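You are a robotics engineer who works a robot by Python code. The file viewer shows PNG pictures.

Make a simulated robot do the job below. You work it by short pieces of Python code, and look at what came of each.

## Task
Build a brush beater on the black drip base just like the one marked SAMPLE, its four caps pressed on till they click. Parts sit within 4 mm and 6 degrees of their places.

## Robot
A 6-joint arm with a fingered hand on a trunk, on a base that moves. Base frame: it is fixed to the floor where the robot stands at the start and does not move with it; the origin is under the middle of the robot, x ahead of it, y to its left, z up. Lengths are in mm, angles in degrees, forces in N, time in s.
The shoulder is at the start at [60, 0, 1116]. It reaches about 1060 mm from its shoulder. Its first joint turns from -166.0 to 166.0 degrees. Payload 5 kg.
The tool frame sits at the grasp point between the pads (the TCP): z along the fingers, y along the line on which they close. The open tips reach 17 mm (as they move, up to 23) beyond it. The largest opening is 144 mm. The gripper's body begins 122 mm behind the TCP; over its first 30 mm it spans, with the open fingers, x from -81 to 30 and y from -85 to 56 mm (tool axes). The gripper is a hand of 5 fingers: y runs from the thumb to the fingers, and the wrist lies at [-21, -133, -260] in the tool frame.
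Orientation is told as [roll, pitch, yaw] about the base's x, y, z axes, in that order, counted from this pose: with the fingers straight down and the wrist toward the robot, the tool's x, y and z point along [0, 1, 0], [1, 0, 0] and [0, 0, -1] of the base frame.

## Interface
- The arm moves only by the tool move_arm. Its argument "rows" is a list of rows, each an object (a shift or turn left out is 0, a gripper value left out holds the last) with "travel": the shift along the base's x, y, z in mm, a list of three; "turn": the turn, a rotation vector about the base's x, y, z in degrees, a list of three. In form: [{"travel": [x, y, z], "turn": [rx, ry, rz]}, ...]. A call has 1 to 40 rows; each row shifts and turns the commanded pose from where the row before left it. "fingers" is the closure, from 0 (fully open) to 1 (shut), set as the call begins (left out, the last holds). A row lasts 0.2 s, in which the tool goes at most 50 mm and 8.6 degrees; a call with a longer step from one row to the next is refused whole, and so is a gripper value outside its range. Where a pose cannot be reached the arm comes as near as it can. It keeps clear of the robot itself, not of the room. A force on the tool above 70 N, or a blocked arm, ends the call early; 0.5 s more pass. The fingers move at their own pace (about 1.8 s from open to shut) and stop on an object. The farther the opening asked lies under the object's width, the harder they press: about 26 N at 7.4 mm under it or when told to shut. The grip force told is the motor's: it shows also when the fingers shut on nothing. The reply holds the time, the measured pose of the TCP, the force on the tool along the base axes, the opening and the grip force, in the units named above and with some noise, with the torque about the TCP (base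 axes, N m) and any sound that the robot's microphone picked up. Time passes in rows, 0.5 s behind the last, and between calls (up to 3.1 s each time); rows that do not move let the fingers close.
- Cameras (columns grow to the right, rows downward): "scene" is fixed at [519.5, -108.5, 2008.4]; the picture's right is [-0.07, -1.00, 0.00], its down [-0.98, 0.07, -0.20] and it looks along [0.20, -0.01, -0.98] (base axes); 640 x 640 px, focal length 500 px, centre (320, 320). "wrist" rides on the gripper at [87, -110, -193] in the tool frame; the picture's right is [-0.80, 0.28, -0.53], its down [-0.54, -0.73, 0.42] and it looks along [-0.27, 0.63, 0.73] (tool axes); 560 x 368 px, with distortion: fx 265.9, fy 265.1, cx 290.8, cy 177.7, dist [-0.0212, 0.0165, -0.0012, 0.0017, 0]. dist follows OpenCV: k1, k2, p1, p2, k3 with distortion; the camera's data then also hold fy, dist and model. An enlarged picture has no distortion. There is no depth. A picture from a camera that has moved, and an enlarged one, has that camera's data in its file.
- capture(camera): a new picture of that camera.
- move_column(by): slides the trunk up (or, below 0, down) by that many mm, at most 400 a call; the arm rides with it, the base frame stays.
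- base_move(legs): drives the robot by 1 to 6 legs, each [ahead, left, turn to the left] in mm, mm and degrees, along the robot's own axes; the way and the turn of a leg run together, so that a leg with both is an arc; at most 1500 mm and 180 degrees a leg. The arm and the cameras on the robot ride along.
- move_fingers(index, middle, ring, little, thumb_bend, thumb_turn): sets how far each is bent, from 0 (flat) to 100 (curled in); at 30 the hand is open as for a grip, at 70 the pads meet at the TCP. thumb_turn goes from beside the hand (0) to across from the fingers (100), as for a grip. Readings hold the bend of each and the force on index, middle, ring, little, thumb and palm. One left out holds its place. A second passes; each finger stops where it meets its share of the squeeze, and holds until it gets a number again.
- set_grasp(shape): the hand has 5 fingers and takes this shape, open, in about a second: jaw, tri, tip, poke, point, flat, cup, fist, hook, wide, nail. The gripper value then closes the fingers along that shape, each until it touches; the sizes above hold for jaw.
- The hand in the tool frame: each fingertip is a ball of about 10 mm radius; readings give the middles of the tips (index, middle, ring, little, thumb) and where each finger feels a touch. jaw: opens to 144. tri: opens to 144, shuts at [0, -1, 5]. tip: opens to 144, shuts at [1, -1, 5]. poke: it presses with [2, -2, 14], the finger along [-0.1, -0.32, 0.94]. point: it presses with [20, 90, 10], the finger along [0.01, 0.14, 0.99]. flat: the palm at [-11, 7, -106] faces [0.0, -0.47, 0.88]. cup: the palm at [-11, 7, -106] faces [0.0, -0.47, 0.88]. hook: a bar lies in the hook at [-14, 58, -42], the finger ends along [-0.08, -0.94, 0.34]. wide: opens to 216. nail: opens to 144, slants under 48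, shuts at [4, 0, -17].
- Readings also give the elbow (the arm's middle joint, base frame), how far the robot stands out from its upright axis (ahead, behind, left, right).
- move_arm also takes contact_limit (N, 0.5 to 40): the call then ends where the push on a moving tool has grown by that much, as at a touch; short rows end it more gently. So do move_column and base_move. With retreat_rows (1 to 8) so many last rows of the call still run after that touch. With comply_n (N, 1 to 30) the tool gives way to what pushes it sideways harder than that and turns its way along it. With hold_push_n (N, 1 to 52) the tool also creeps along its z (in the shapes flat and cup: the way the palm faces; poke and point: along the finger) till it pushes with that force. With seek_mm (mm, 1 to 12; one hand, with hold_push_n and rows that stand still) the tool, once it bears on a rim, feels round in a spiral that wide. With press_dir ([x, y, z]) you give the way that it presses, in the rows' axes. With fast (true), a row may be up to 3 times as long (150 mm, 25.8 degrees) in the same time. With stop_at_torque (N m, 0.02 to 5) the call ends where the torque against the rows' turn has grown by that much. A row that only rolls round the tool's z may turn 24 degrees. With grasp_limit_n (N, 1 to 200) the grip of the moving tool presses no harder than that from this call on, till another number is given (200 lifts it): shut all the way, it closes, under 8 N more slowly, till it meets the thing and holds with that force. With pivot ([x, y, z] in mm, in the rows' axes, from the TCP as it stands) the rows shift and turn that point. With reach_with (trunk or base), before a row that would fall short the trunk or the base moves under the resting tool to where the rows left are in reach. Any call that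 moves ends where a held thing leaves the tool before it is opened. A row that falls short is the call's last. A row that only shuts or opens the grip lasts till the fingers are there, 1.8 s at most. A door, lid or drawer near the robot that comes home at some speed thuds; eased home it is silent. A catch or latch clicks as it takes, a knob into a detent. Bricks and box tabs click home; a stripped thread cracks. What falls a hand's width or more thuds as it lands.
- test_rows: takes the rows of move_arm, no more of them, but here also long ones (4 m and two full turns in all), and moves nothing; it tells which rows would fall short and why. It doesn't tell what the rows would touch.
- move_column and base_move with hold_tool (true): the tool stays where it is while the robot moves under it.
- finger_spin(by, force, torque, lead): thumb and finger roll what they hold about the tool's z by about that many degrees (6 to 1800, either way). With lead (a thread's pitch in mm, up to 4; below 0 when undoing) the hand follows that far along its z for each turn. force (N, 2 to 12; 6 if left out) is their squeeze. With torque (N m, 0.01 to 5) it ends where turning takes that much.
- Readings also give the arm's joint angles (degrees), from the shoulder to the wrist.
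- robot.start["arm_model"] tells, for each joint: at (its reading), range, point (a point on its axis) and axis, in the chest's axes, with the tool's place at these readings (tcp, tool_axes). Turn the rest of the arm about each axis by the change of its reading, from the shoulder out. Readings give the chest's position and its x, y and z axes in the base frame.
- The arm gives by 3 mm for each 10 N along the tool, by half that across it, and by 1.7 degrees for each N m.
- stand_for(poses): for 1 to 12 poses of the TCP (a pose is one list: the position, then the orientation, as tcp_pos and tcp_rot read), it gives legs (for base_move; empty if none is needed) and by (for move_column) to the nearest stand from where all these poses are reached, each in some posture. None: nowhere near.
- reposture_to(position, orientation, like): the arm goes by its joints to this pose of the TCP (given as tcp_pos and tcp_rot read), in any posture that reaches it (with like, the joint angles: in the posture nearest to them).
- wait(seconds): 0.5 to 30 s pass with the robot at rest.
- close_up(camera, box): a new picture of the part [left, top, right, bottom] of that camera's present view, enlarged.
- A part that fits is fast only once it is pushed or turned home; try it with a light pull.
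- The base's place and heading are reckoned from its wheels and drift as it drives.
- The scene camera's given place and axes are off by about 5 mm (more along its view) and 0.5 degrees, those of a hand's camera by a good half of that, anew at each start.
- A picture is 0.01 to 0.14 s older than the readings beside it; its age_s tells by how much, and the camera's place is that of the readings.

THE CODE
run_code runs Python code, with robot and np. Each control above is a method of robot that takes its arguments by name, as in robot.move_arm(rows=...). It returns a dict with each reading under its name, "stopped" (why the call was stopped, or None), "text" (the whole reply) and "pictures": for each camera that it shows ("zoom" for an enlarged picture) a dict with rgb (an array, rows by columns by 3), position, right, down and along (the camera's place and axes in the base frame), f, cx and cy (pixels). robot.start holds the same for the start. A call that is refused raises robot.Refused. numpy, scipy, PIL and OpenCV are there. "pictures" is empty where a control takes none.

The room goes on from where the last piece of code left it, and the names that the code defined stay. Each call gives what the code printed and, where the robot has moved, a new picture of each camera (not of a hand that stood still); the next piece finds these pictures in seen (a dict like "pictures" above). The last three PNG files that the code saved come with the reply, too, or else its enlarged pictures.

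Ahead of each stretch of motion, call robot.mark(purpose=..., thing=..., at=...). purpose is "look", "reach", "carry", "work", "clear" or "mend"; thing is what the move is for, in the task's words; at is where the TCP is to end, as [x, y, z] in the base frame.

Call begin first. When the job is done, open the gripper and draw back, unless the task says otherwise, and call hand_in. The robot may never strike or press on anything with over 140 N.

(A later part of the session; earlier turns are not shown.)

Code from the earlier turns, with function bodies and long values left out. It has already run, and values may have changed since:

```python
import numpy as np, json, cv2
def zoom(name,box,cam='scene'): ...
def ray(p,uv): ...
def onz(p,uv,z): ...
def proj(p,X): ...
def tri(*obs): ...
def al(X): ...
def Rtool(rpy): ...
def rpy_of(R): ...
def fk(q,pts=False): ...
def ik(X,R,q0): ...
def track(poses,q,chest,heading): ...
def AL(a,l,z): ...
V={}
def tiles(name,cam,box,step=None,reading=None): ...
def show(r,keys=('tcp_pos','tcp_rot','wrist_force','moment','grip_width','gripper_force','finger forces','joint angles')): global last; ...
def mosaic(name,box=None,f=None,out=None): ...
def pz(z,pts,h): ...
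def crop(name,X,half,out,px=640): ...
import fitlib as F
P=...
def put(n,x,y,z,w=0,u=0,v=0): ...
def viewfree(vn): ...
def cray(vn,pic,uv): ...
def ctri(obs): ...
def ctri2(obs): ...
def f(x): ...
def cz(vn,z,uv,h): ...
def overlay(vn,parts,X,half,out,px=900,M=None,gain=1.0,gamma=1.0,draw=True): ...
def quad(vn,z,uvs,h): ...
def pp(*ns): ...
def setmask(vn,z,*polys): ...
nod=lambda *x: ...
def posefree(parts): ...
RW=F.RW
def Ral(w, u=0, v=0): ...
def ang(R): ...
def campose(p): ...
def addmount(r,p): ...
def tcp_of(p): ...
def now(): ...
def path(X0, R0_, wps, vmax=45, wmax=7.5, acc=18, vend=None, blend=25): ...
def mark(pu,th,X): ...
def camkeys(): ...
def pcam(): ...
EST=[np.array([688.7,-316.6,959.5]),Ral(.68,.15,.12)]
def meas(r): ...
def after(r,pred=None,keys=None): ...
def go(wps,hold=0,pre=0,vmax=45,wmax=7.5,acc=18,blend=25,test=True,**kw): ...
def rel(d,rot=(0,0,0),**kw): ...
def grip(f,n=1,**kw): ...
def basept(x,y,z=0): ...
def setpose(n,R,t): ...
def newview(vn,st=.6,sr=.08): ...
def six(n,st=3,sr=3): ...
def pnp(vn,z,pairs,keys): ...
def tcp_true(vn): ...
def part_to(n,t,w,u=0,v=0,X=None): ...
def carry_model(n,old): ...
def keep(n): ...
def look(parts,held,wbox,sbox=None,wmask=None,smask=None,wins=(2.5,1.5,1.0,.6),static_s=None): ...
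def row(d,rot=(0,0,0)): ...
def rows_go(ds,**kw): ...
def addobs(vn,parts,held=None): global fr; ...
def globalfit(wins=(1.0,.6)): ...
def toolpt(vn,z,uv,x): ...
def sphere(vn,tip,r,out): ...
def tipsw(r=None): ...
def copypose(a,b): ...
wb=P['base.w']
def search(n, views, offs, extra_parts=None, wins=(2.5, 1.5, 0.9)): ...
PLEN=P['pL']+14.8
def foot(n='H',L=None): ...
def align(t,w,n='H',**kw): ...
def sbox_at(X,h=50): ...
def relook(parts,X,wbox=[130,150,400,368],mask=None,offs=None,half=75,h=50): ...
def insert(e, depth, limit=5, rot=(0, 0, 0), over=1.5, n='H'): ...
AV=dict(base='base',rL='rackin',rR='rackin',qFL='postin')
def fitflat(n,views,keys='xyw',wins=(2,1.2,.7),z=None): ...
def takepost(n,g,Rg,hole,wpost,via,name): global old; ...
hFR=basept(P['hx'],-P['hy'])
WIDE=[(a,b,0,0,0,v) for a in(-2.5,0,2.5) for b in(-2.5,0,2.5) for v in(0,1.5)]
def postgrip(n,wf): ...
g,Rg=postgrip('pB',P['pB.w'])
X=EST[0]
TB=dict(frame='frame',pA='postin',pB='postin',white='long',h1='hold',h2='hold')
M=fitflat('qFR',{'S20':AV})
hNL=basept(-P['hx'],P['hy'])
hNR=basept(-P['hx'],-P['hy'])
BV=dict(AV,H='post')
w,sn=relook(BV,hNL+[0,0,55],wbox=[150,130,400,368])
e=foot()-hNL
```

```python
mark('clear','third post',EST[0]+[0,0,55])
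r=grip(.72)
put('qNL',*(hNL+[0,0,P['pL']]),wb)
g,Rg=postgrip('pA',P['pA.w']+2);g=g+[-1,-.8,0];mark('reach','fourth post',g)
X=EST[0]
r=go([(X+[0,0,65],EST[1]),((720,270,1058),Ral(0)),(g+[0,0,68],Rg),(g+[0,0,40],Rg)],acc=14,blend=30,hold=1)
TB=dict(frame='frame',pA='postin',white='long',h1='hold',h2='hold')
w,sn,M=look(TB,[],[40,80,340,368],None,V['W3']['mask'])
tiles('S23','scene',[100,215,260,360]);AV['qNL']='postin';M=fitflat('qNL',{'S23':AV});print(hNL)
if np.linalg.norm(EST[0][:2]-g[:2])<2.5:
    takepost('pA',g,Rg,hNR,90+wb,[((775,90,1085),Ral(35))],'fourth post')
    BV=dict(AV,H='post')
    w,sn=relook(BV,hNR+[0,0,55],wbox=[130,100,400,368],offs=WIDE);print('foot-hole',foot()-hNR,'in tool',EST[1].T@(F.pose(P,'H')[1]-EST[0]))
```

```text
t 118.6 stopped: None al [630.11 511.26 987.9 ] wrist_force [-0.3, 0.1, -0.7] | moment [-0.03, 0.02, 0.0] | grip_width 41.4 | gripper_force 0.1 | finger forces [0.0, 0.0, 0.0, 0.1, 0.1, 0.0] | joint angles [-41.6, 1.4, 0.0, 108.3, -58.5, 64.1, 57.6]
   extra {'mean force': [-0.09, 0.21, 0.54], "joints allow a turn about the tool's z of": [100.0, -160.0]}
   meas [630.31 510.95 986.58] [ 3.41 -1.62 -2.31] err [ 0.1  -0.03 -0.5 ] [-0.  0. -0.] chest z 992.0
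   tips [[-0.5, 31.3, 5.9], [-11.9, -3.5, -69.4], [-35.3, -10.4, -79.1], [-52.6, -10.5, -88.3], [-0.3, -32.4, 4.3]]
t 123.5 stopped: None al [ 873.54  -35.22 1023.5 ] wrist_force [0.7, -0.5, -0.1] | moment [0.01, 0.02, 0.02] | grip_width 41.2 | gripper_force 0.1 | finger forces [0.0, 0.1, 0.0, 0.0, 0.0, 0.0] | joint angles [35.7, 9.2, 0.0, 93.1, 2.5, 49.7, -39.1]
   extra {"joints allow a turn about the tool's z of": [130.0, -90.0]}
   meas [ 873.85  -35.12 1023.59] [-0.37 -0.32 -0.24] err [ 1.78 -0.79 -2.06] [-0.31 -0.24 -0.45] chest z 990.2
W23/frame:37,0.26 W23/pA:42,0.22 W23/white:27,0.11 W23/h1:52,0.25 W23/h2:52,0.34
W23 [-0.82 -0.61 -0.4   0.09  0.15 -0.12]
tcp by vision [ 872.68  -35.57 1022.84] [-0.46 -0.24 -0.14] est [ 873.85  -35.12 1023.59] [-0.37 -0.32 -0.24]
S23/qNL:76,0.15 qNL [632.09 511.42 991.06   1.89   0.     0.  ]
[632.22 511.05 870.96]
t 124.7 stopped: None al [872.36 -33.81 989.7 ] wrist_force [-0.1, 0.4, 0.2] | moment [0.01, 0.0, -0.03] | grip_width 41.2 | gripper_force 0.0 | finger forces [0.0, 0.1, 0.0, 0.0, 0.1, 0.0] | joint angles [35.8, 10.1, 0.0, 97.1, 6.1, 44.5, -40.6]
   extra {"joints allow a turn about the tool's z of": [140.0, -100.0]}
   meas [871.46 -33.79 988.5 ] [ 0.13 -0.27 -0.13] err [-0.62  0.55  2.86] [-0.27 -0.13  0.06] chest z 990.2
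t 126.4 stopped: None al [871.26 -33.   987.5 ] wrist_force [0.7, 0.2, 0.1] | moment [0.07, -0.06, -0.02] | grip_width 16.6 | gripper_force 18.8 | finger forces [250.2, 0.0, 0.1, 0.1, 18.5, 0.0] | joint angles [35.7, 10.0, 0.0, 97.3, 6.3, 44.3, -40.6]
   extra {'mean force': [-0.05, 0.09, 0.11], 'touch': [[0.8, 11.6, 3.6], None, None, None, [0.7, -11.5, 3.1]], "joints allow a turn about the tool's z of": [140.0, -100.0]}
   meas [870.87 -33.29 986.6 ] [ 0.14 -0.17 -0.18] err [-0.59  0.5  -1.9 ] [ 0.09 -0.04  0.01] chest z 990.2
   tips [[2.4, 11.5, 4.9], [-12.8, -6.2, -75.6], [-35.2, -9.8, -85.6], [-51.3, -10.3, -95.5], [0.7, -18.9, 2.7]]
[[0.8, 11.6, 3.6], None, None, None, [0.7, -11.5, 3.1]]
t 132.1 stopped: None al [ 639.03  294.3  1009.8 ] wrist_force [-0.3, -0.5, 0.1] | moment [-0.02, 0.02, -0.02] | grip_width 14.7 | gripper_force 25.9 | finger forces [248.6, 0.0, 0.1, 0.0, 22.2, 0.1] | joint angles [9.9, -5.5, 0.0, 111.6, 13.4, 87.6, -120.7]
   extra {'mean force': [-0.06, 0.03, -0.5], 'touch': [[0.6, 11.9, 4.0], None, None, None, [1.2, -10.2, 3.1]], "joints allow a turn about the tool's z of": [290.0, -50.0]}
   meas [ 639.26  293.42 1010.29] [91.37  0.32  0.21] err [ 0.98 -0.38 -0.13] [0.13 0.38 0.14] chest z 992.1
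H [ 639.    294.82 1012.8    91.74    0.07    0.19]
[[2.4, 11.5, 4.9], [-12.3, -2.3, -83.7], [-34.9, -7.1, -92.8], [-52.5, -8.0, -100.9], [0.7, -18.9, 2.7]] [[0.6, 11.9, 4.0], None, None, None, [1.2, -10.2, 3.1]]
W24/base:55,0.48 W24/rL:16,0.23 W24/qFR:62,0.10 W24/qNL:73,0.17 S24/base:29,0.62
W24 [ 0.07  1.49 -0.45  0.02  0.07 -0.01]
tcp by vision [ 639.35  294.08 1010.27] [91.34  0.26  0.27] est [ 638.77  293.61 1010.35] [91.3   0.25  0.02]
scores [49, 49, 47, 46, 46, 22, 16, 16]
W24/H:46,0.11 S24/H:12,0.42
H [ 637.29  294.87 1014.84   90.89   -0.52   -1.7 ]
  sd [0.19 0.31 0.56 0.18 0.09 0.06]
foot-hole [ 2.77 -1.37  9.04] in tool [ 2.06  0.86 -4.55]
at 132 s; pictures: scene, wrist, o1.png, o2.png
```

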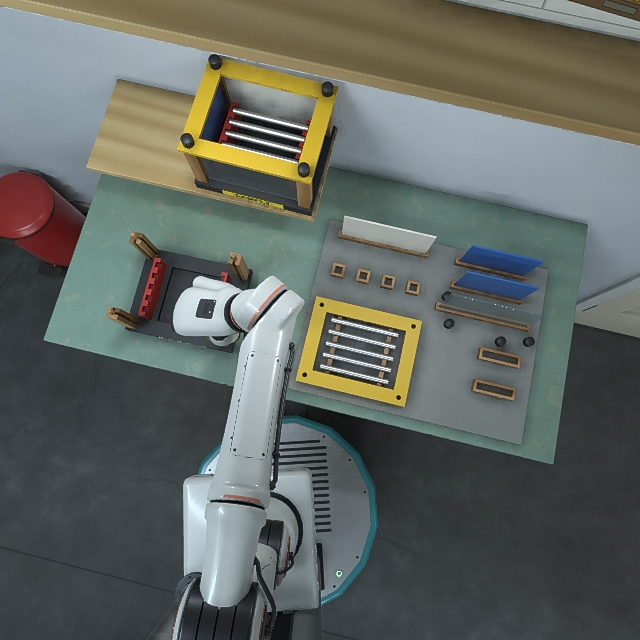

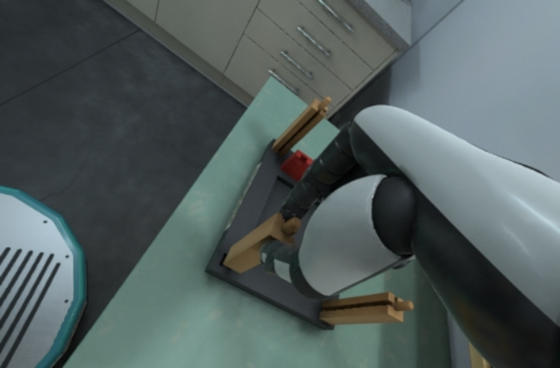

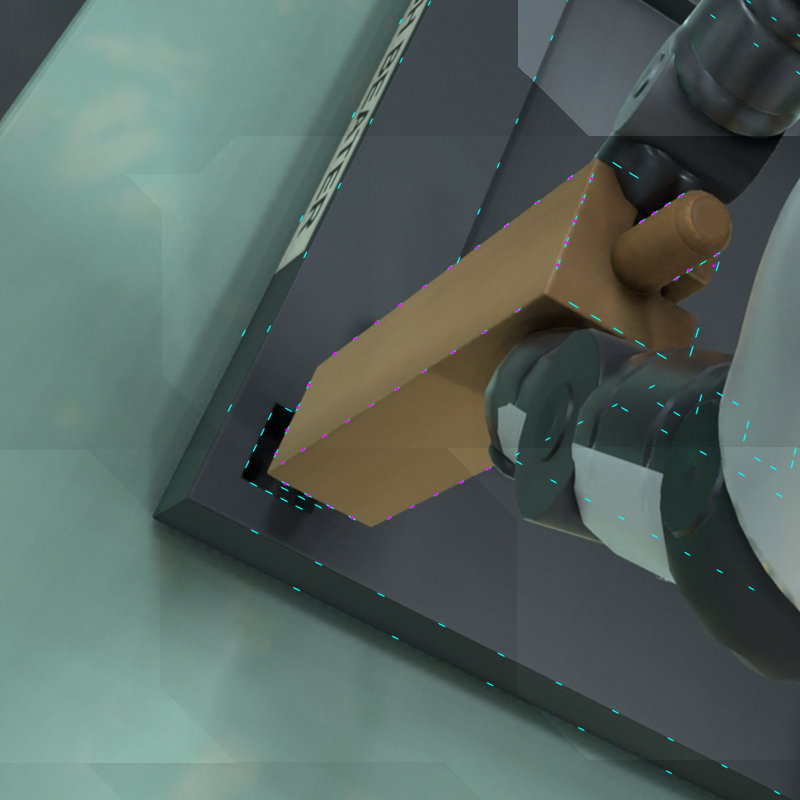

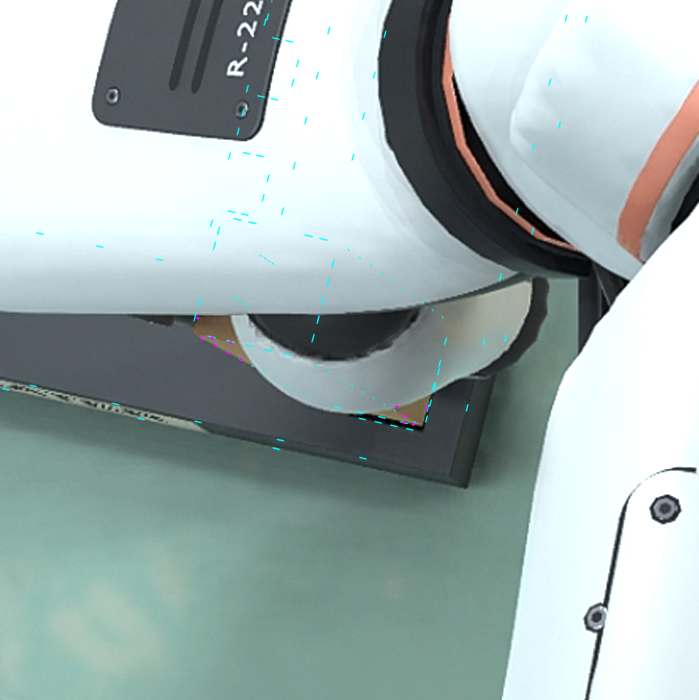

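```python
align(hNR+[0,0,PLEN+2.2],90+wb)
w,sn=relook(BV,hNR+[0,0,55],wbox=[130,100,400,368]);e=foot()-hNR;print('foot-hole',e)
if np.abs(e[:2]).max()<2.2 and abs(P['H.u'])<.7 and abs(P['H.v'])<.7: r=insert(e,14.8,over=1.2,rot=(0,0,90+wb-P['H.w']))
print(last['fingertips'])
```

```text
t 133.0 stopped: None al [ 639.86  292.67 1004.3 ] wrist_force [-0.2, -0.5, -0.7] | moment [0.01, -0.04, -0.02] | grip_width 14.7 | gripper_force 26.0 | finger forces [248.6, 0.1, 0.0, 0.0, 22.3, 0.1] | joint angles [10.1, -3.9, 0.0, 111.1, 13.2, 88.7, -121.5]
   extra {'touch': [[1.1, 12.2, 4.2], None, None, None, [1.0, -11.4, 2.4]], "joints allow a turn about the tool's z of": [290.0, -40.0]}
   meas [ 639.58  292.49 1003.95] [91.86  0.49  1.68] err [-0.86 -1.8   0.52] [-0.27 -0.29 -0.24] chest z 992.1
W25/base:48,0.59 W25/rL:15,0.26 W25/qFR:56,0.14 W25/qNL:67,0.16 S25/base:18,0.52
W25 [ 0.68  1.5  -0.16  0.03  0.05 -0.04]
tcp by vision [ 639.9   293.86 1003.44] [91.78  0.37  1.79] est [ 639.58  292.49 1003.95] [91.86  0.49  1.68]
scores [57, 56, 55, 55, 55]
W25/H:49,0.30 S25/H:30,0.48
H [ 638.16  294.92 1006.25   91.38   -0.26   -0.28]
  sd [0.15 0.26 0.45 0.18 0.09 0.06]
foot-hole [ 0.33 -0.72  0.4 ]
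t 134.9 stopped: None al [640.92 294.27 987.7 ] wrist_force [-0.4, 0.2, 2.5] | moment [0.05, 0.03, 0.01] | grip_width 14.7 | gripper_force 25.9 | finger forces [250.6, 0.0, 0.0, 0.0, 22.6, 0.0] | joint angles [10.0, -3.0, 0.0, 112.4, 14.3, 86.9, -122.5]
   extra {'touch': [[1.5, 12.5, 4.2], None, None, None, [0.5, -10.9, 3.5]], "joints allow a turn about the tool's z of": [290.0, -40.0]}
   meas [641.05 294.31 987.59] [92.41  0.37  1.7 ] err [ 1.48 -0.27  0.55] [ 0.03 -0.09  0.34] chest z 992.2
went down 15.848626143801312 of 15.19743339472193
H [639.3  295.34 990.4   92.    -0.23  -0.37]
[[2.4, 11.5, 4.9], [-12.3, -2.3, -83.7], [-34.9, -7.1, -92.8], [-52.5, -8.0, -100.9], [-0.6, -18.7, 3.4]]
at 135 s; pictures: scene, wrist, o1.png, o2.png
```

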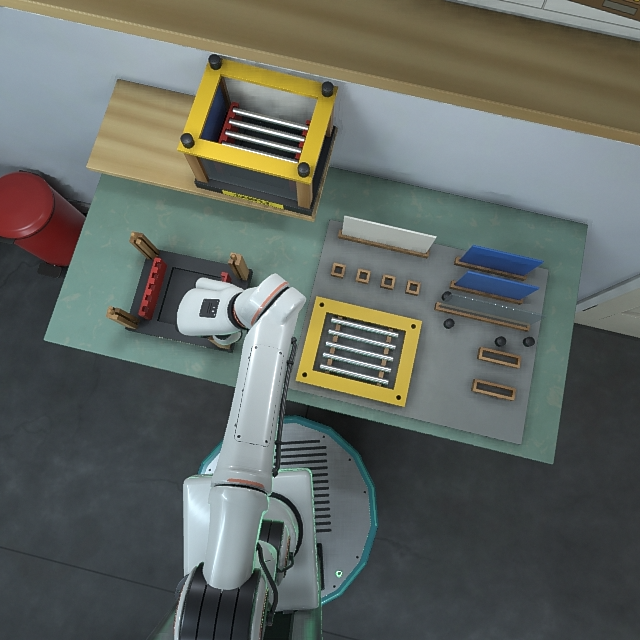

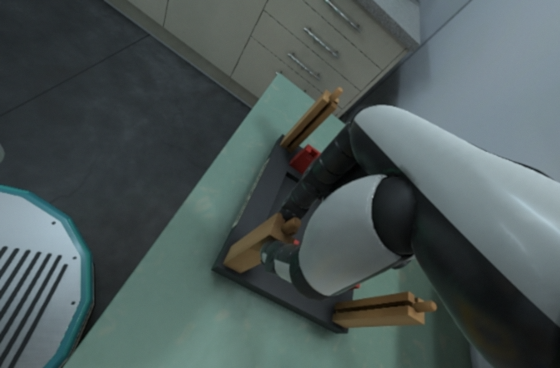

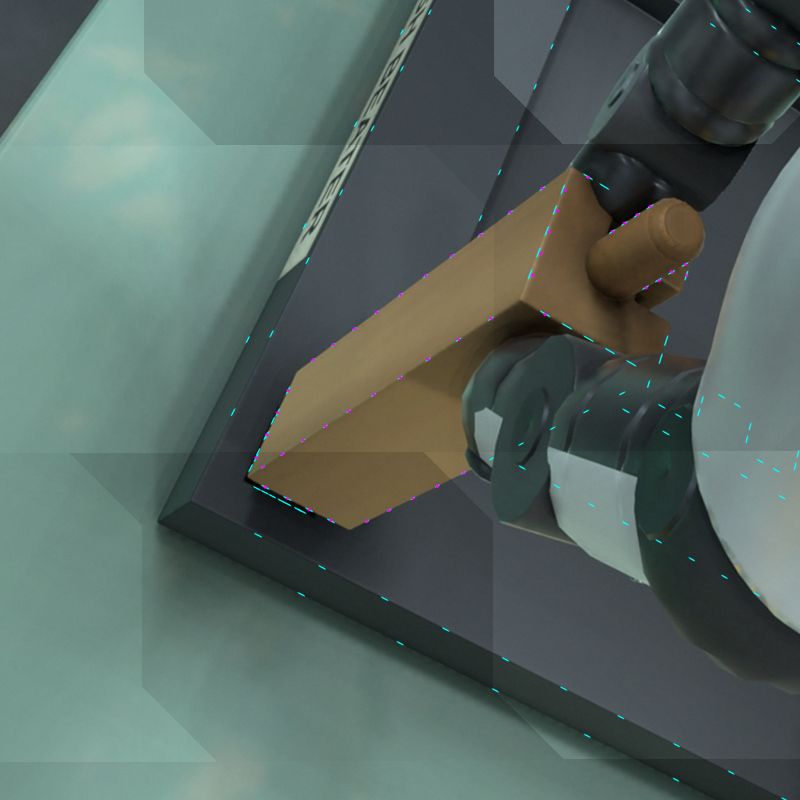

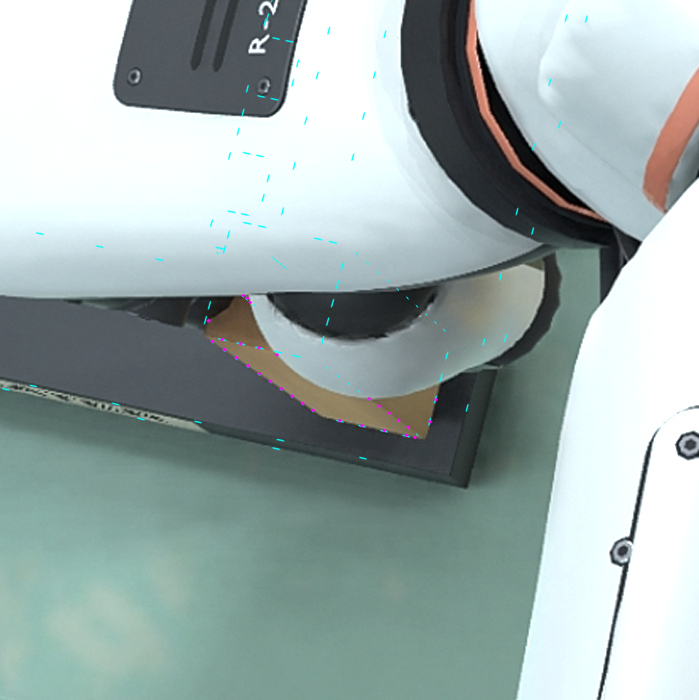

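```python
mark('clear','fourth post',EST[0]+[0,0,55])
r=grip(.86,n=3);print(r.get('touch'),r['bend'])
w,sn=relook(BV,hNR+[0,0,55],wbox=[130,100,400,368],offs=[(0,0,0),(0,3,0,0,-1.5),(0,6,0,0,-3)]);print(foot()-hNR)
```

```text
t 136.4 stopped: None al [640.92 294.27 987.3 ] wrist_force [-0.1, -0.2, 2.7] | moment [0.01, 0.04, 0.01] | grip_width 21.4 | gripper_force 0.1 | finger forces [240.8, 0.0, 0.0, 0.0, 0.1, 0.1] | joint angles [10.0, -3.0, 0.0, 112.4, 14.3, 86.8, -122.5]
   extra {'mean force': [-0.14, -0.08, 2.22], 'touch': [[1.3, 15.5, 3.5], None, None, None, None], "joints allow a turn about the tool's z of": [290.0, -40.0]}
   meas [641.06 294.28 987.25] [92.41  0.38  1.71] err [ 0.01 -0.03 -0.34] [0.01 0.   0.  ] chest z 992.1
   tips [[0.8, 15.0, 4.9], [-11.9, -4.6, -79.1], [-35.3, -8.4, -89.1], [-51.7, -10.0, -97.0], [0.9, -21.1, 3.6]]
[[1.3, 15.5, 3.5], None, None, None, None] [68.0, 99.0, 100.0, 100.0, 64.0, 100.0]
W26/base:39,0.63 W26/rL:13,0.28 W26/rR:3,0.13 W26/qFR:44,0.11 W26/qNL:57,0.13 S26/base:20,0.58
W26 [-0.43  0.13 -0.02  0.07  0.13 -0.07]
tcp by vision [640.49 294.55 987.16] [92.34  0.4   1.82] est [641.06 294.29 987.42] [92.41  0.38  1.71]
scores [64, 64, 61]
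W26/H:50,0.19 S26/H:29,0.23
H [638.75 297.86 991.05  91.5   -1.21   0.03]
  sd [0.13 0.23 0.37 0.18 0.08 0.05]
[  0.16   0.   -14.78]
at 136 s; pictures: scene, wrist, o1.png, o2.png
```

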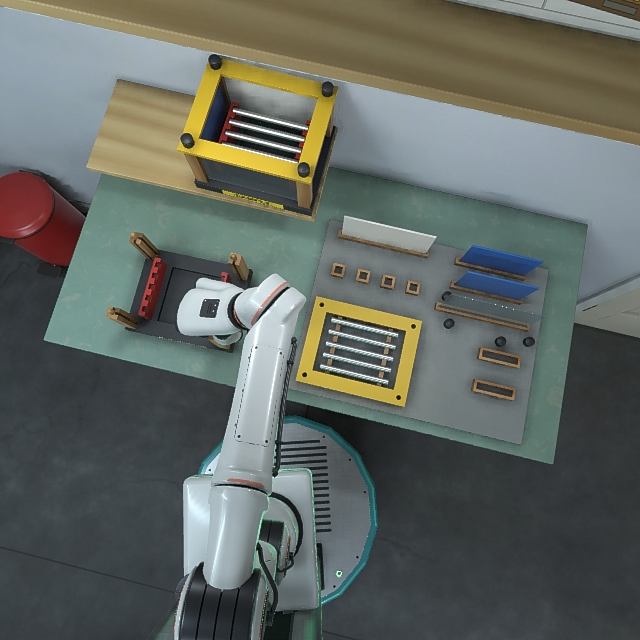

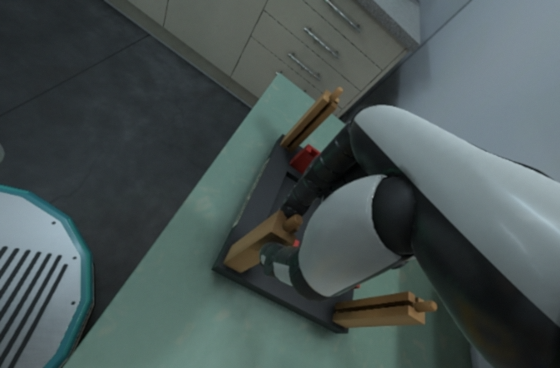

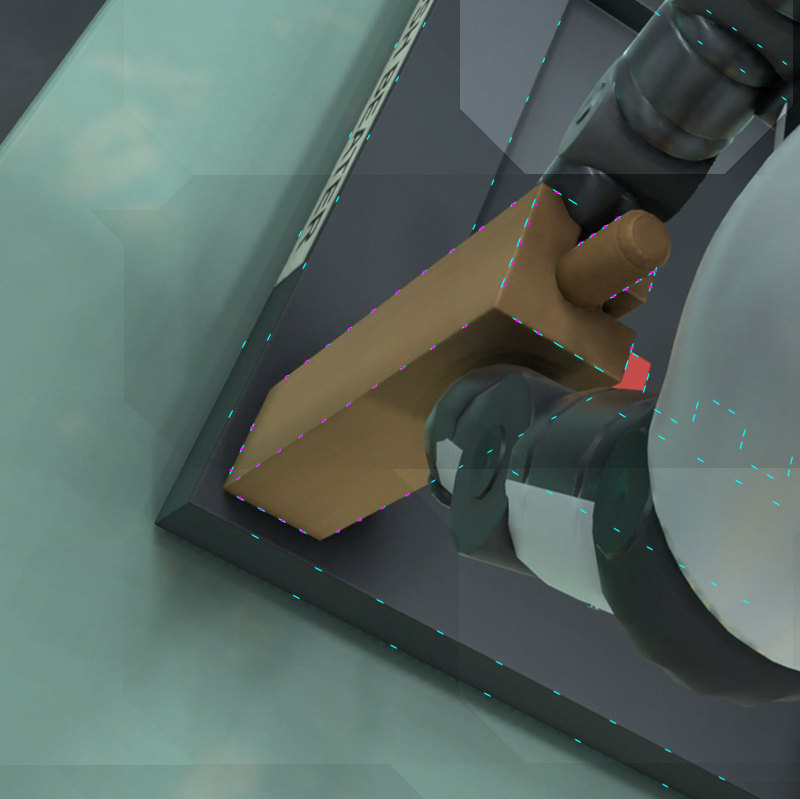

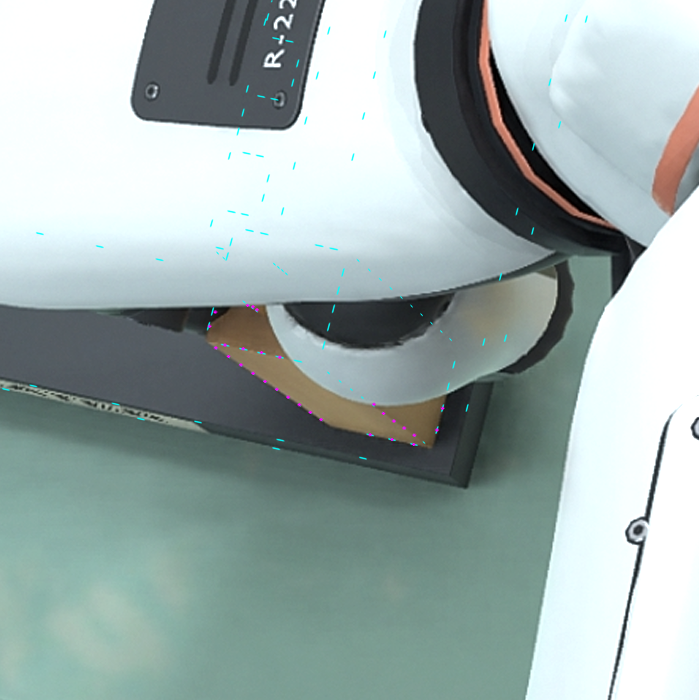

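```python
mark('mend','fourth post (free the fingertip from its groove)',EST[0]+[0,8,0])
old=list(EST)
r=rows_go([[0,1.5,0]]*6,contact_limit=4);print(r['fingertips'],r.get('touch'),r['bend']);carry_model('H',old)
w,sn=relook(BV,hNR+[0,0,55],wbox=[130,100,400,368],offs=[(0,0,0),(0,0,0,0,-1.5),(0,0,0,0,-3),(0,-3,0,0,-1),(0,-8,0,0,1.2)]);print(foot()-hNR)
```

```text
t 138.0 stopped: stopped in row 6: the force on the tool changed by as much as was asked; the commanded pose now lies on the row's line, as far along as the tool got al [640.63 298.16 989.1 ] wrist_force [-2.0, -3.8, 3.2] | moment [-0.06, 0.09, 0.03] | grip_width 20.4 | gripper_force 0.1 | finger forces [240.9, 0.1, 0.0, 0.1, 0.0, 0.0] | joint angles [9.4, -2.9, 0.0, 112.1, 14.2, 86.6, -121.7]
   extra {'touch': [[0.7, 19.7, 4.7], None, None, None, None], "joints allow a turn about the tool's z of": [290.0, -50.0], 'stopped in row 6': "the force on the tool changed by as much as was asked; the commanded pose now lies on the row's line, as far along as the tool got"}
   meas [641.02 297.8  988.77] [92.4   0.25  1.85] err [ 0.53 -5.75  1.61] [-0.15  0.03  0.06] chest z 992.1
[[1.1, 19.3, 4.3], [-13.0, -4.8, -66.3], [-35.2, -9.8, -78.7], [-52.0, -10.7, -88.1], [0.7, -22.3, 3.7]] [[0.7, 19.7, 4.7], None, None, None, None] [64.0, 93.0, 95.0, 96.0, 64.0, 100.0]
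W27/base:39,0.67 W27/rL:11,0.19 W27/rR:10,0.15 W27/qFR:45,0.14 W27/qNL:59,0.14 S27/base:22,0.58
W27 [-0.81  0.56 -0.57  0.01  0.07 -0.04]
tcp by vision [640.45 297.99 987.81] [92.34  0.19  1.95] est [641.02 297.8  988.77] [92.4   0.25  1.85]
scores [65, 65, 65, 27, 25]
W27/H:50,0.20 S27/H:31,0.18
H [639.18 306.27 991.52  91.71  -5.07   0.15]
  sd [0.13 0.23 0.37 0.17 0.08 0.05]
[  0.32  -0.66 -13.81]
at 138 s; pictures: scene, wrist, o1.png, o2.png
```

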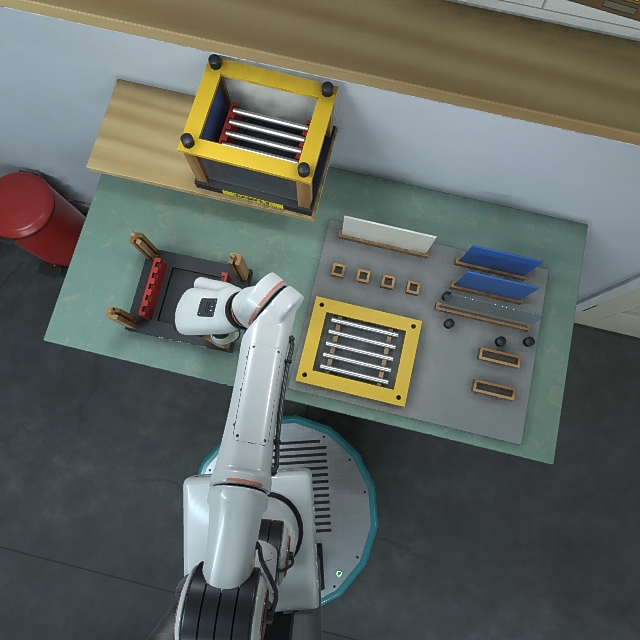

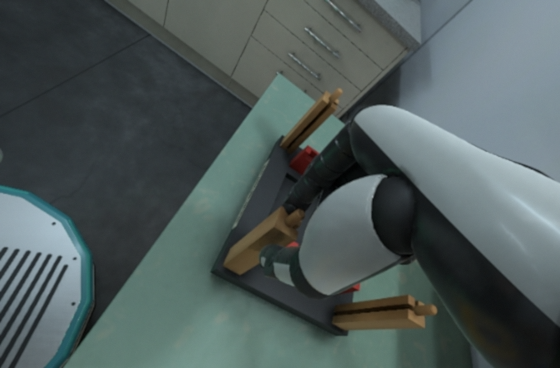

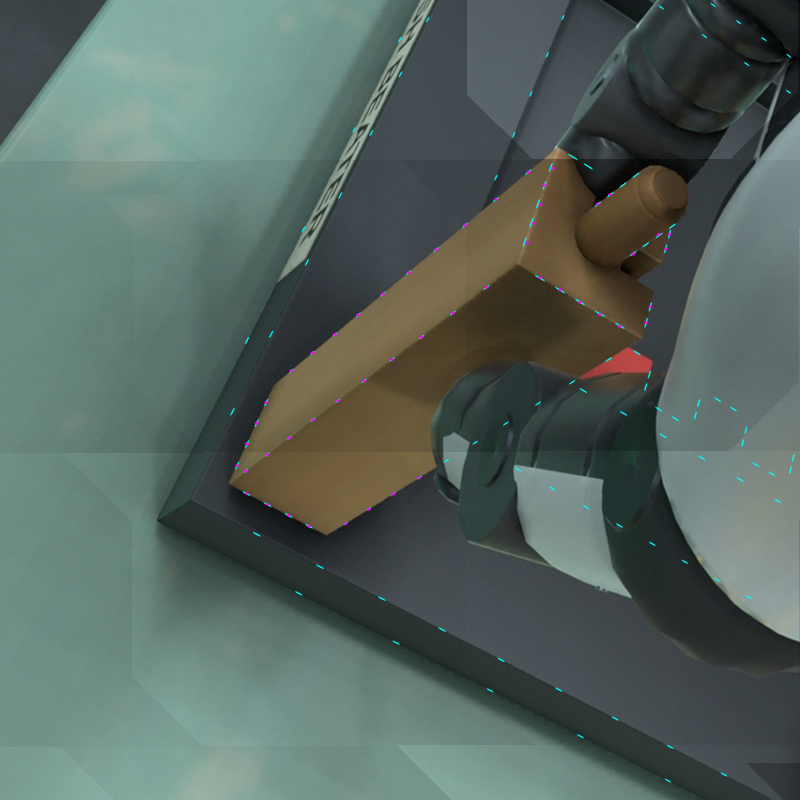

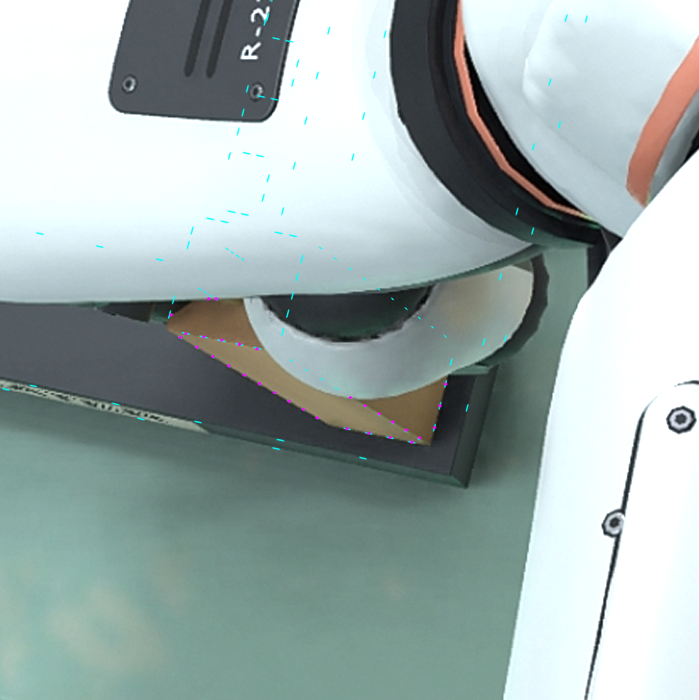

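```python
r=after(robot.wait(seconds=3));print(r['fingertips'],r.get('touch'),r['bend'])
```

```text
t 141.0 stopped: None al [640.66 297.75 989.4 ] wrist_force [-2.6, -4.2, 2.9] | moment [0.01, 0.15, 0.06] | grip_width 20.4 | gripper_force 0.0 | finger forces [239.8, 0.0, 0.0, 0.0, 0.0, 0.0] | joint angles [9.4, -2.9, 0.0, 112.1, 14.1, 86.6, -121.7]
   extra {'mean force': [-2.7, -3.38, 3.53], 'touch': [[0.1, 20.4, 5.4], None, None, None, None]}
   meas [641.05 297.37 989.06] [92.33  0.23  1.92] chest z 992.1
[[1.7, 19.9, 5.8], [-13.0, -4.8, -66.3], [-35.2, -9.8, -78.7], [-52.0, -10.7, -88.1], [0.7, -22.3, 3.7]] [[0.1, 20.4, 5.4], None, None, None, None] [64.0, 93.0, 95.0, 96.0, 64.0, 100.0]
at 141 s; pictures: scene, wrist
```

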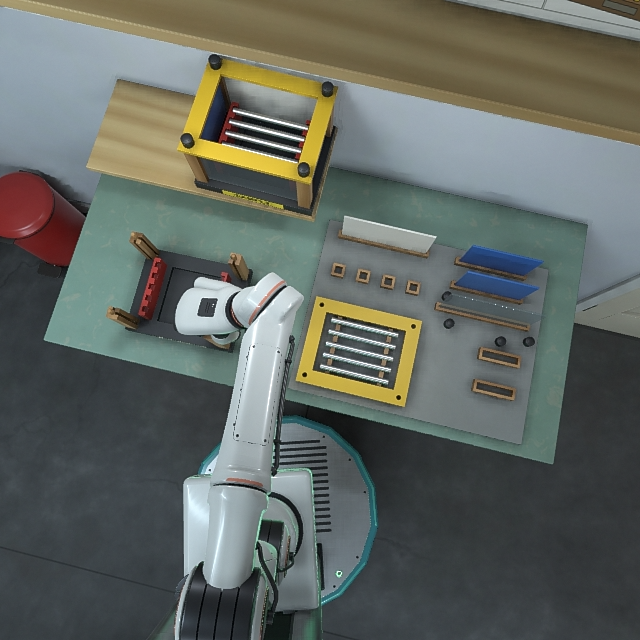

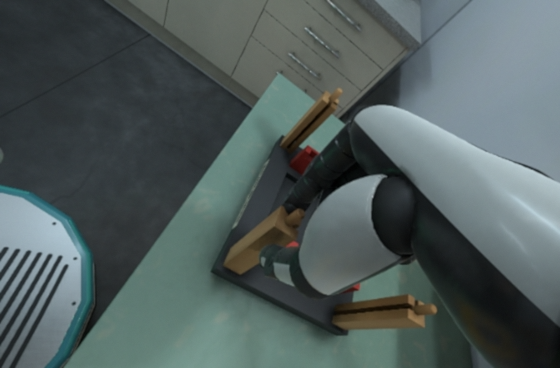

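```python
def twist(deg,n,pull,tq):
    pv=EST[1]@np.array(last['fingertips'][0]);rows=[row([0,pull/n,0],[0,0,deg/n])]*n
    r=after(robot.move_arm(rows=rows,pivot=(RW.T@pv).round(2).tolist(),stop_at_torque=tq));print(r['fingertips'],r.get('touch'),r['bend']);return r
r=twist(-20,10,2,.6)
w,sn,M=look({k:v for k,v in BV.items() if k!='H'},[],[130,100,400,368],[150,270,250,370],V['W4']['mask'])
M=search('H',{w:BV,sn:BV},[(0,0,0),(0,0,0,-4),(0,-5,0,0,2.5),(0,-10,0,0,5)]);overlay(w,BV,hNR+[0,0,55],75,'o1',800,M,1.4);overlay(sn,BV,hNR+[30,30,30],90,'o2',800,M,1.3)
```

```text
t 143.6 stopped: stopped in row 10: the torque grew by the amount asked; the commanded pose is now the measured one al [634.96 299.51 989.2 ] wrist_force [0.0, -0.2, 0.4] | moment [0.02, 0.01, -0.05] | grip_width 20.8 | gripper_force 0.1 | finger forces [0.1, 0.0, 0.0, 0.0, 0.1, 0.0] | joint angles [9.1, -10.4, 0.0, 119.7, 19.9, 73.3, -103.9]
   extra {"joints allow a turn about the tool's z of": [280.0, -60.0], 'stopped in row 10': 'the torque grew by the amount asked; the commanded pose is now the measured one'}
   meas [635.12 299.2  988.39] [75.71  1.02  1.39] chest z 992.0
[[0.2, 25.8, 7.6], [-12.2, -4.2, -66.4], [-35.2, -9.8, -78.7], [-52.0, -10.7, -88.1], [0.7, -22.3, 3.7]] None [59.0, 93.0, 95.0, 96.0, 64.0, 100.0]
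W28/base:44,0.67 W28/rL:47,0.21 W28/qFR:20,0.27 W28/qNL:40,0.18 S28/base:48,0.19 S28/rL:25,0.13 S28/rR:20,0.12 S28/qFR:29,0.10
W28 [ 0.18  0.49 -0.57  0.01  0.02 -0.09]
tcp by vision [635.54 299.23 986.99] [75.62  0.97  1.42] est [635.12 299.2  988.39] [75.71  1.02  1.39]
scores [39, 38, 26, 22]
W28/H:42,0.10 S28/H:2,1.31
H [638.01 301.51 991.39  90.64  -2.84  -0.18]
  sd [0.37 0.35 0.72 0.23 0.1  0.09]
at 144 s; pictures: scene, wrist, o1.png, o2.png
```

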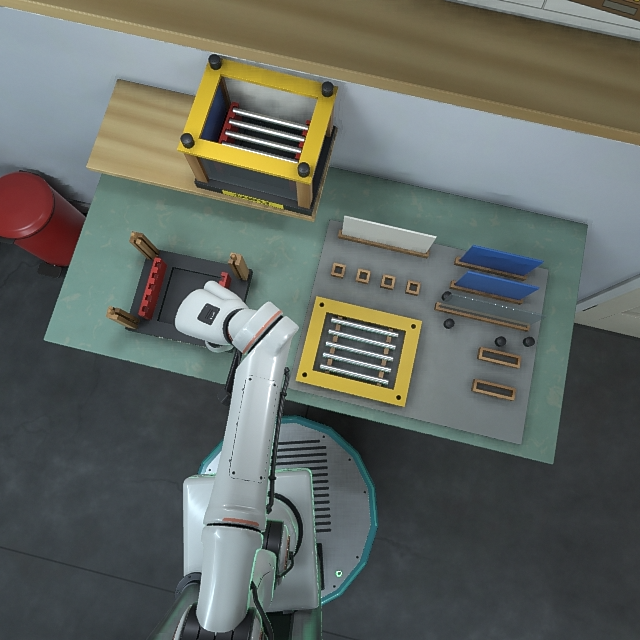

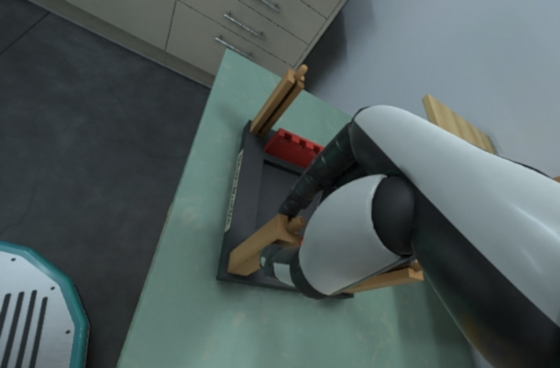

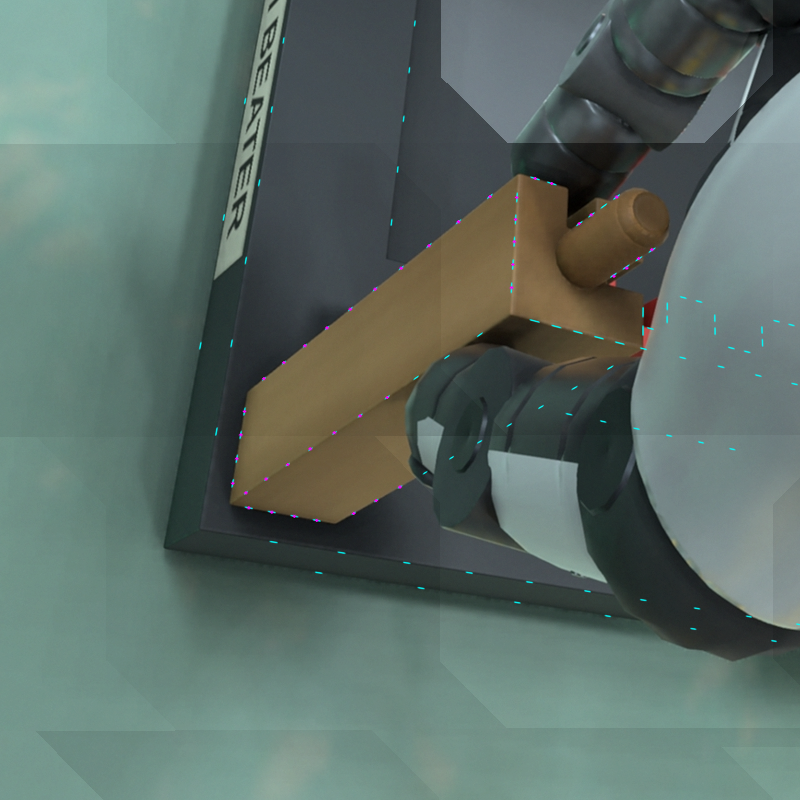

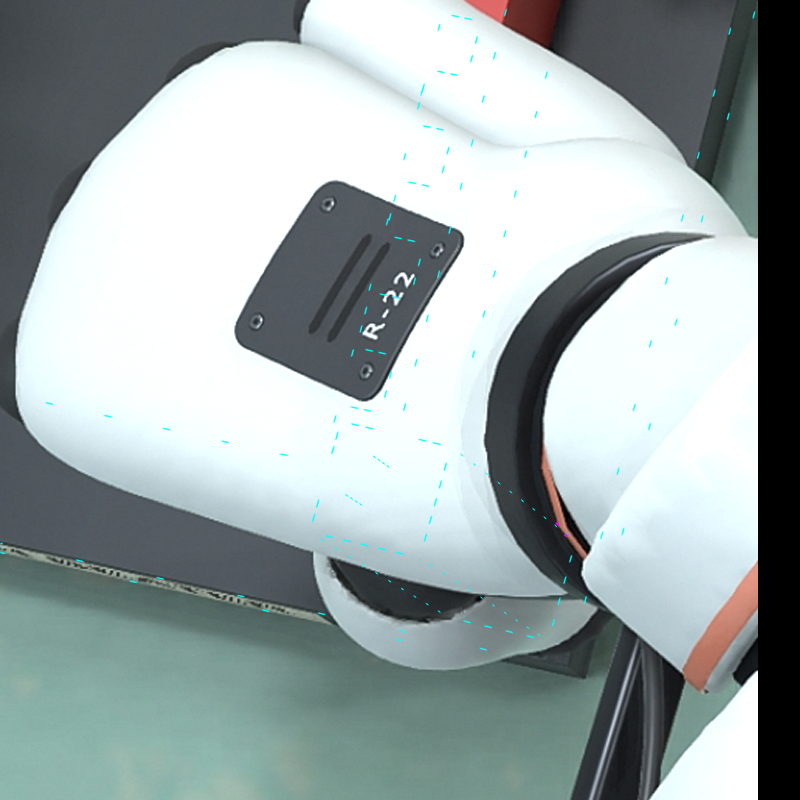

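```python
mark('mend','fourth post (nudge upright)',EST[0]+[0,-7,0])
r=rows_go([[0,-2,0]]*3+[[0,-1,0]],contact_limit=2.5);print(r['fingertips'],r.get('touch'))
w,sn,M=look({k:v for k,v in BV.items() if k!='H'},[],[130,100,400,368],None,V['W4']['mask'])
M=search('H',{w:BV},[(0,0,0),(0,-3,0,0,1.4),(0,-6.3,0,0,2.8)]);print(hNR,foot()-hNR)
```

```text
t 144.9 stopped: None al [634.92 290.69 988.7 ] wrist_force [0.6, -0.3, -0.2] | moment [0.04, -0.04, 0.01] | grip_width 20.9 | gripper_force 0.1 | finger forces [3.0, 0.0, 0.0, 0.0, 2.5, 0.0] | joint angles [10.2, -10.6, 0.0, 119.9, 19.8, 74.1, -105.1]
   extra {'touch': [[-2.5, 13.7, 6.1], None, None, None, [2.5, -13.2, 4.3]], "joints allow a turn about the tool's z of": [280.0, -60.0]}
   meas [635.22 290.61 988.26] [75.54  1.05  1.4 ] err [-0.32 -1.63  1.27] [ 0.07 -0.02 -0.08] chest z 992.1
[[0.4, 20.7, 6.3], [-13.0, -4.8, -66.8], [-35.2, -9.8, -78.7], [-52.0, -10.7, -88.1], [0.7, -22.3, 3.7]] [[-2.5, 13.7, 6.1], None, None, None, [2.5, -13.2, 4.3]]
W29/base:42,0.66 W29/rL:52,0.24 W29/rR:2,0.95 W29/qFR:10,0.32 W29/qNL:34,0.21
W29 [-0.07  1.32 -0.55  0.03 -0.01 -0.11]
tcp by vision [635.63 291.76 987.32] [75.46  1.05  1.42] est [635.22 290.61 988.26] [75.54  1.05  1.4 ]
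scores [36, 7, 4]
W29/H:44,0.11
H [637.9  290.86 991.46  89.45   1.97  -0.18]
  sd [0.34 0.31 0.65 0.21 0.08 0.09]
[638.5  295.01 870.96] [ -0.18   0.48 -14.32]
at 145 s; pictures: scene, wrist, 945_zoom.png, 946_zoom.png, 947_zoom.png
```

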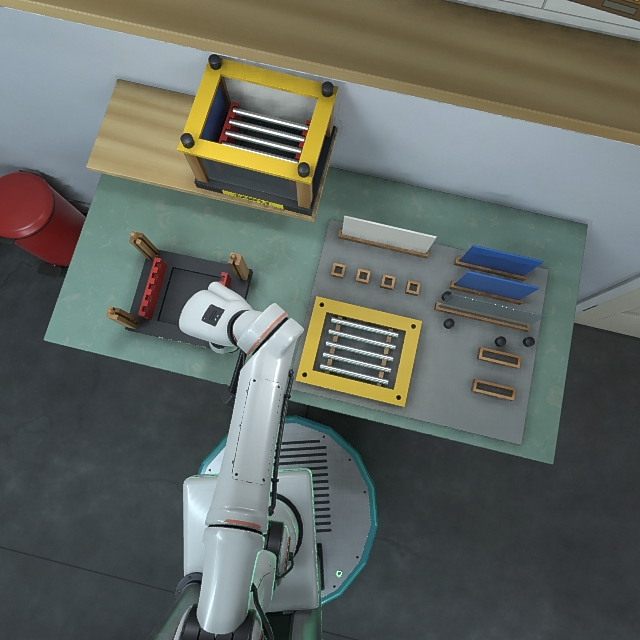

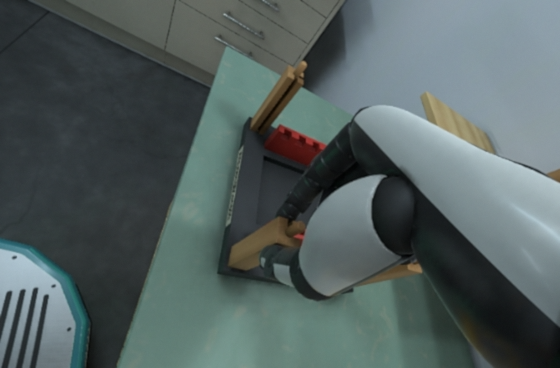

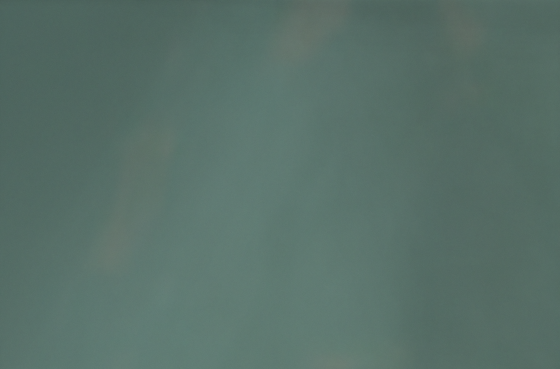

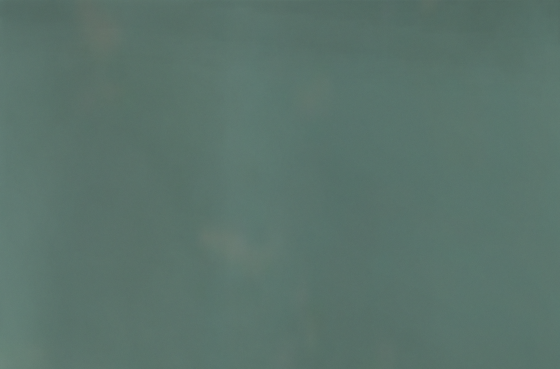

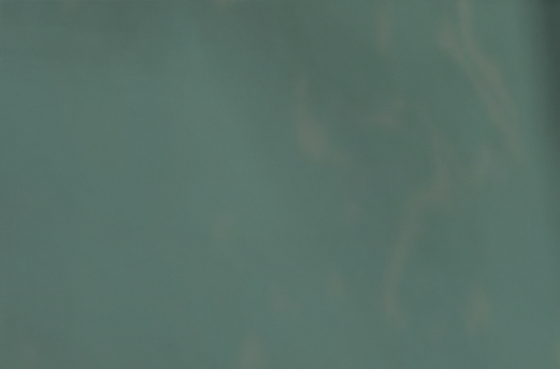

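```python
mark('clear','fourth post',EST[0]+[0,4,60])
r=rows_go([[.3,2,0],[.2,2,0]])
r=grip(.70)
gF=np.array([P['frame.x'],P['frame.y'],935.]);mark('reach','yellow frame (it hems the rods in)',(gF[0],gF[1],850))
X=EST[0]
r=go([(X+[0,0,62],EST[1]),((715,130,1035),Ral(35)),(gF,Ral(.5))],acc=14,blend=30)
r=after(robot.set_grasp(shape='wide'));print(r['fingertips'],r['bend'])
put('qNR',*(hNR+[0,0,P['pL']]),90+wb);AV['qNR']='postin'
tiles('S30','scene',[100,215,260,360]);M=[]
for n in('qNR','qNL','qFL','qFR','rL','rR'): M+=fitflat(n,{'S30':AV})
print(F.report(P,V,F.measure(P,V,{'S30':dict(base='base')},1)));overlay('S30',AV,(720,420,920),175,'o2',900,M,1.3)
w,sn,M=look(dict(frame='frame',h1='hold',h2='hold',white='long'),[],[20,0,400,368],None,V['W3']['mask']);mosaic(w,out='m1');
```

```text
t 145.6 stopped: None al [635.26 293.94 989.6 ] wrist_force [-0.3, -0.2, 0.8] | moment [0.01, 0.02, 0.04] | grip_width 17.7 | gripper_force 0.0 | finger forces [2.9, 0.1, 0.1, 0.1, 3.4, 0.0] | joint angles [9.5, -10.5, 0.0, 119.7, 19.7, 73.5, -104.1]
   extra {'touch': [[-4.0, 12.7, 5.4], None, None, None, [1.7, -11.9, 4.9]], "joints allow a turn about the tool's z of": [280.0, -60.0]}
   meas [636.16 294.37 989.22] [75.47  0.88  1.41] err [ 0.03 -1.39  1.9 ] [-0.17 -0.01  0.01] chest z 992.1
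t 146.7 stopped: None al [635.26 294.26 989.2 ] wrist_force [0.0, -1.2, -0.9] | moment [0.03, -0.01, 0.02] | grip_width 43.6 | gripper_force 0.0 | finger forces [0.1, 0.1, 0.1, 0.1, 0.0, 0.0] | joint angles [9.5, -10.5, 0.0, 119.8, 19.9, 73.5, -104.2]
   extra {'mean force': [-0.06, 0.03, 0.12], "joints allow a turn about the tool's z of": [280.0, -60.0]}
   meas [636.13 294.7  988.83] [75.46  0.96  1.39] err [-0.03  0.32 -0.39] [ 0.08 -0.02 -0.01] chest z 992.1
   tips [[0.1, 32.2, 6.6], [-13.0, -4.8, -66.8], [-35.2, -9.8, -78.7], [-52.0, -10.7, -88.1], [0.6, -33.0, 4.7]]
t 150.8 stopped: None al [693.84  -2.84 935.8 ] wrist_force [0.0, 0.2, -0.2] | moment [-0.06, 0.01, -0.01] | grip_width 43.6 | gripper_force 0.0 | finger forces [0.0, 0.1, 0.0, 0.0, 0.1, 0.0] | joint angles [40.6, -15.3, 0.0, 131.5, 17.7, 37.1, -52.4]
   extra {"joints allow a turn about the tool's z of": [0.0, -100.0]}
   meas [694.18  -3.12 935.45] [ 0.6   0.01 -0.03] err [-2.59  1.83  0.45] [ 0.01 -0.03  0.1 ] chest z 992.1
t 151.7 stopped: None al [694.7   -4.24 935.7 ] wrist_force [0.8, 0.3, 1.1] | moment [-0.03, -0.01, 0.05] | grip_width 213.1 | gripper_force 0.1 | finger forces [0.0, 0.1, 0.0, 0.0, 0.1, 0.0] | joint angles [40.7, -15.2, 0.0, 131.4, 17.9, 37.2, -52.9]
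   meas [694.64  -3.58 935.07] [ 0.67 -0.02 -0.04] chest z 992.1
[[7.6, 116.8, -23.0], [-16.6, 109.1, -19.5], [-40.2, 106.0, -22.0], [-65.8, 100.3, -43.5], [-2.6, -118.4, -19.8]] [15.0, 19.0, 19.0, 10.0, 0.0, 100.0]
S30/qNR:64,0.14 qNR [638.62 295.06 991.06  89.38   0.     0.  ]
S30/qNL:75,0.12 qNL [632.09 511.45 991.06   1.93   0.     0.  ]
S30/qFL:87,0.19 qFL [798.59 515.68 991.06 -87.35   0.     0.  ]
S30/qFR:74,0.11 qFR [804.38 300.03 991.06 181.01   0.     0.  ]
S30/rL:106,0.12 rL [716.28 483.29 920.56  91.65   0.02  -0.1 ]
S30/rR:65,0.28 rR [720.59 327.69 920.56 -87.99   0.     0.  ]
S30/base:108,0.24
W30/frame:69,0.25 W30/h1:46,0.20 W30/h2:53,0.21 W30/white:37,0.29
W30 [ 0.63 -0.79  0.2   0.01 -0.07 -0.06]
tcp by vision [695.36  -3.78 934.77] [ 0.69 -0.04 -0.05] est [694.64  -3.58 935.07] [ 0.67 -0.02 -0.04]
at 152 s; pictures: scene, wrist, o2.png, m1.png
```

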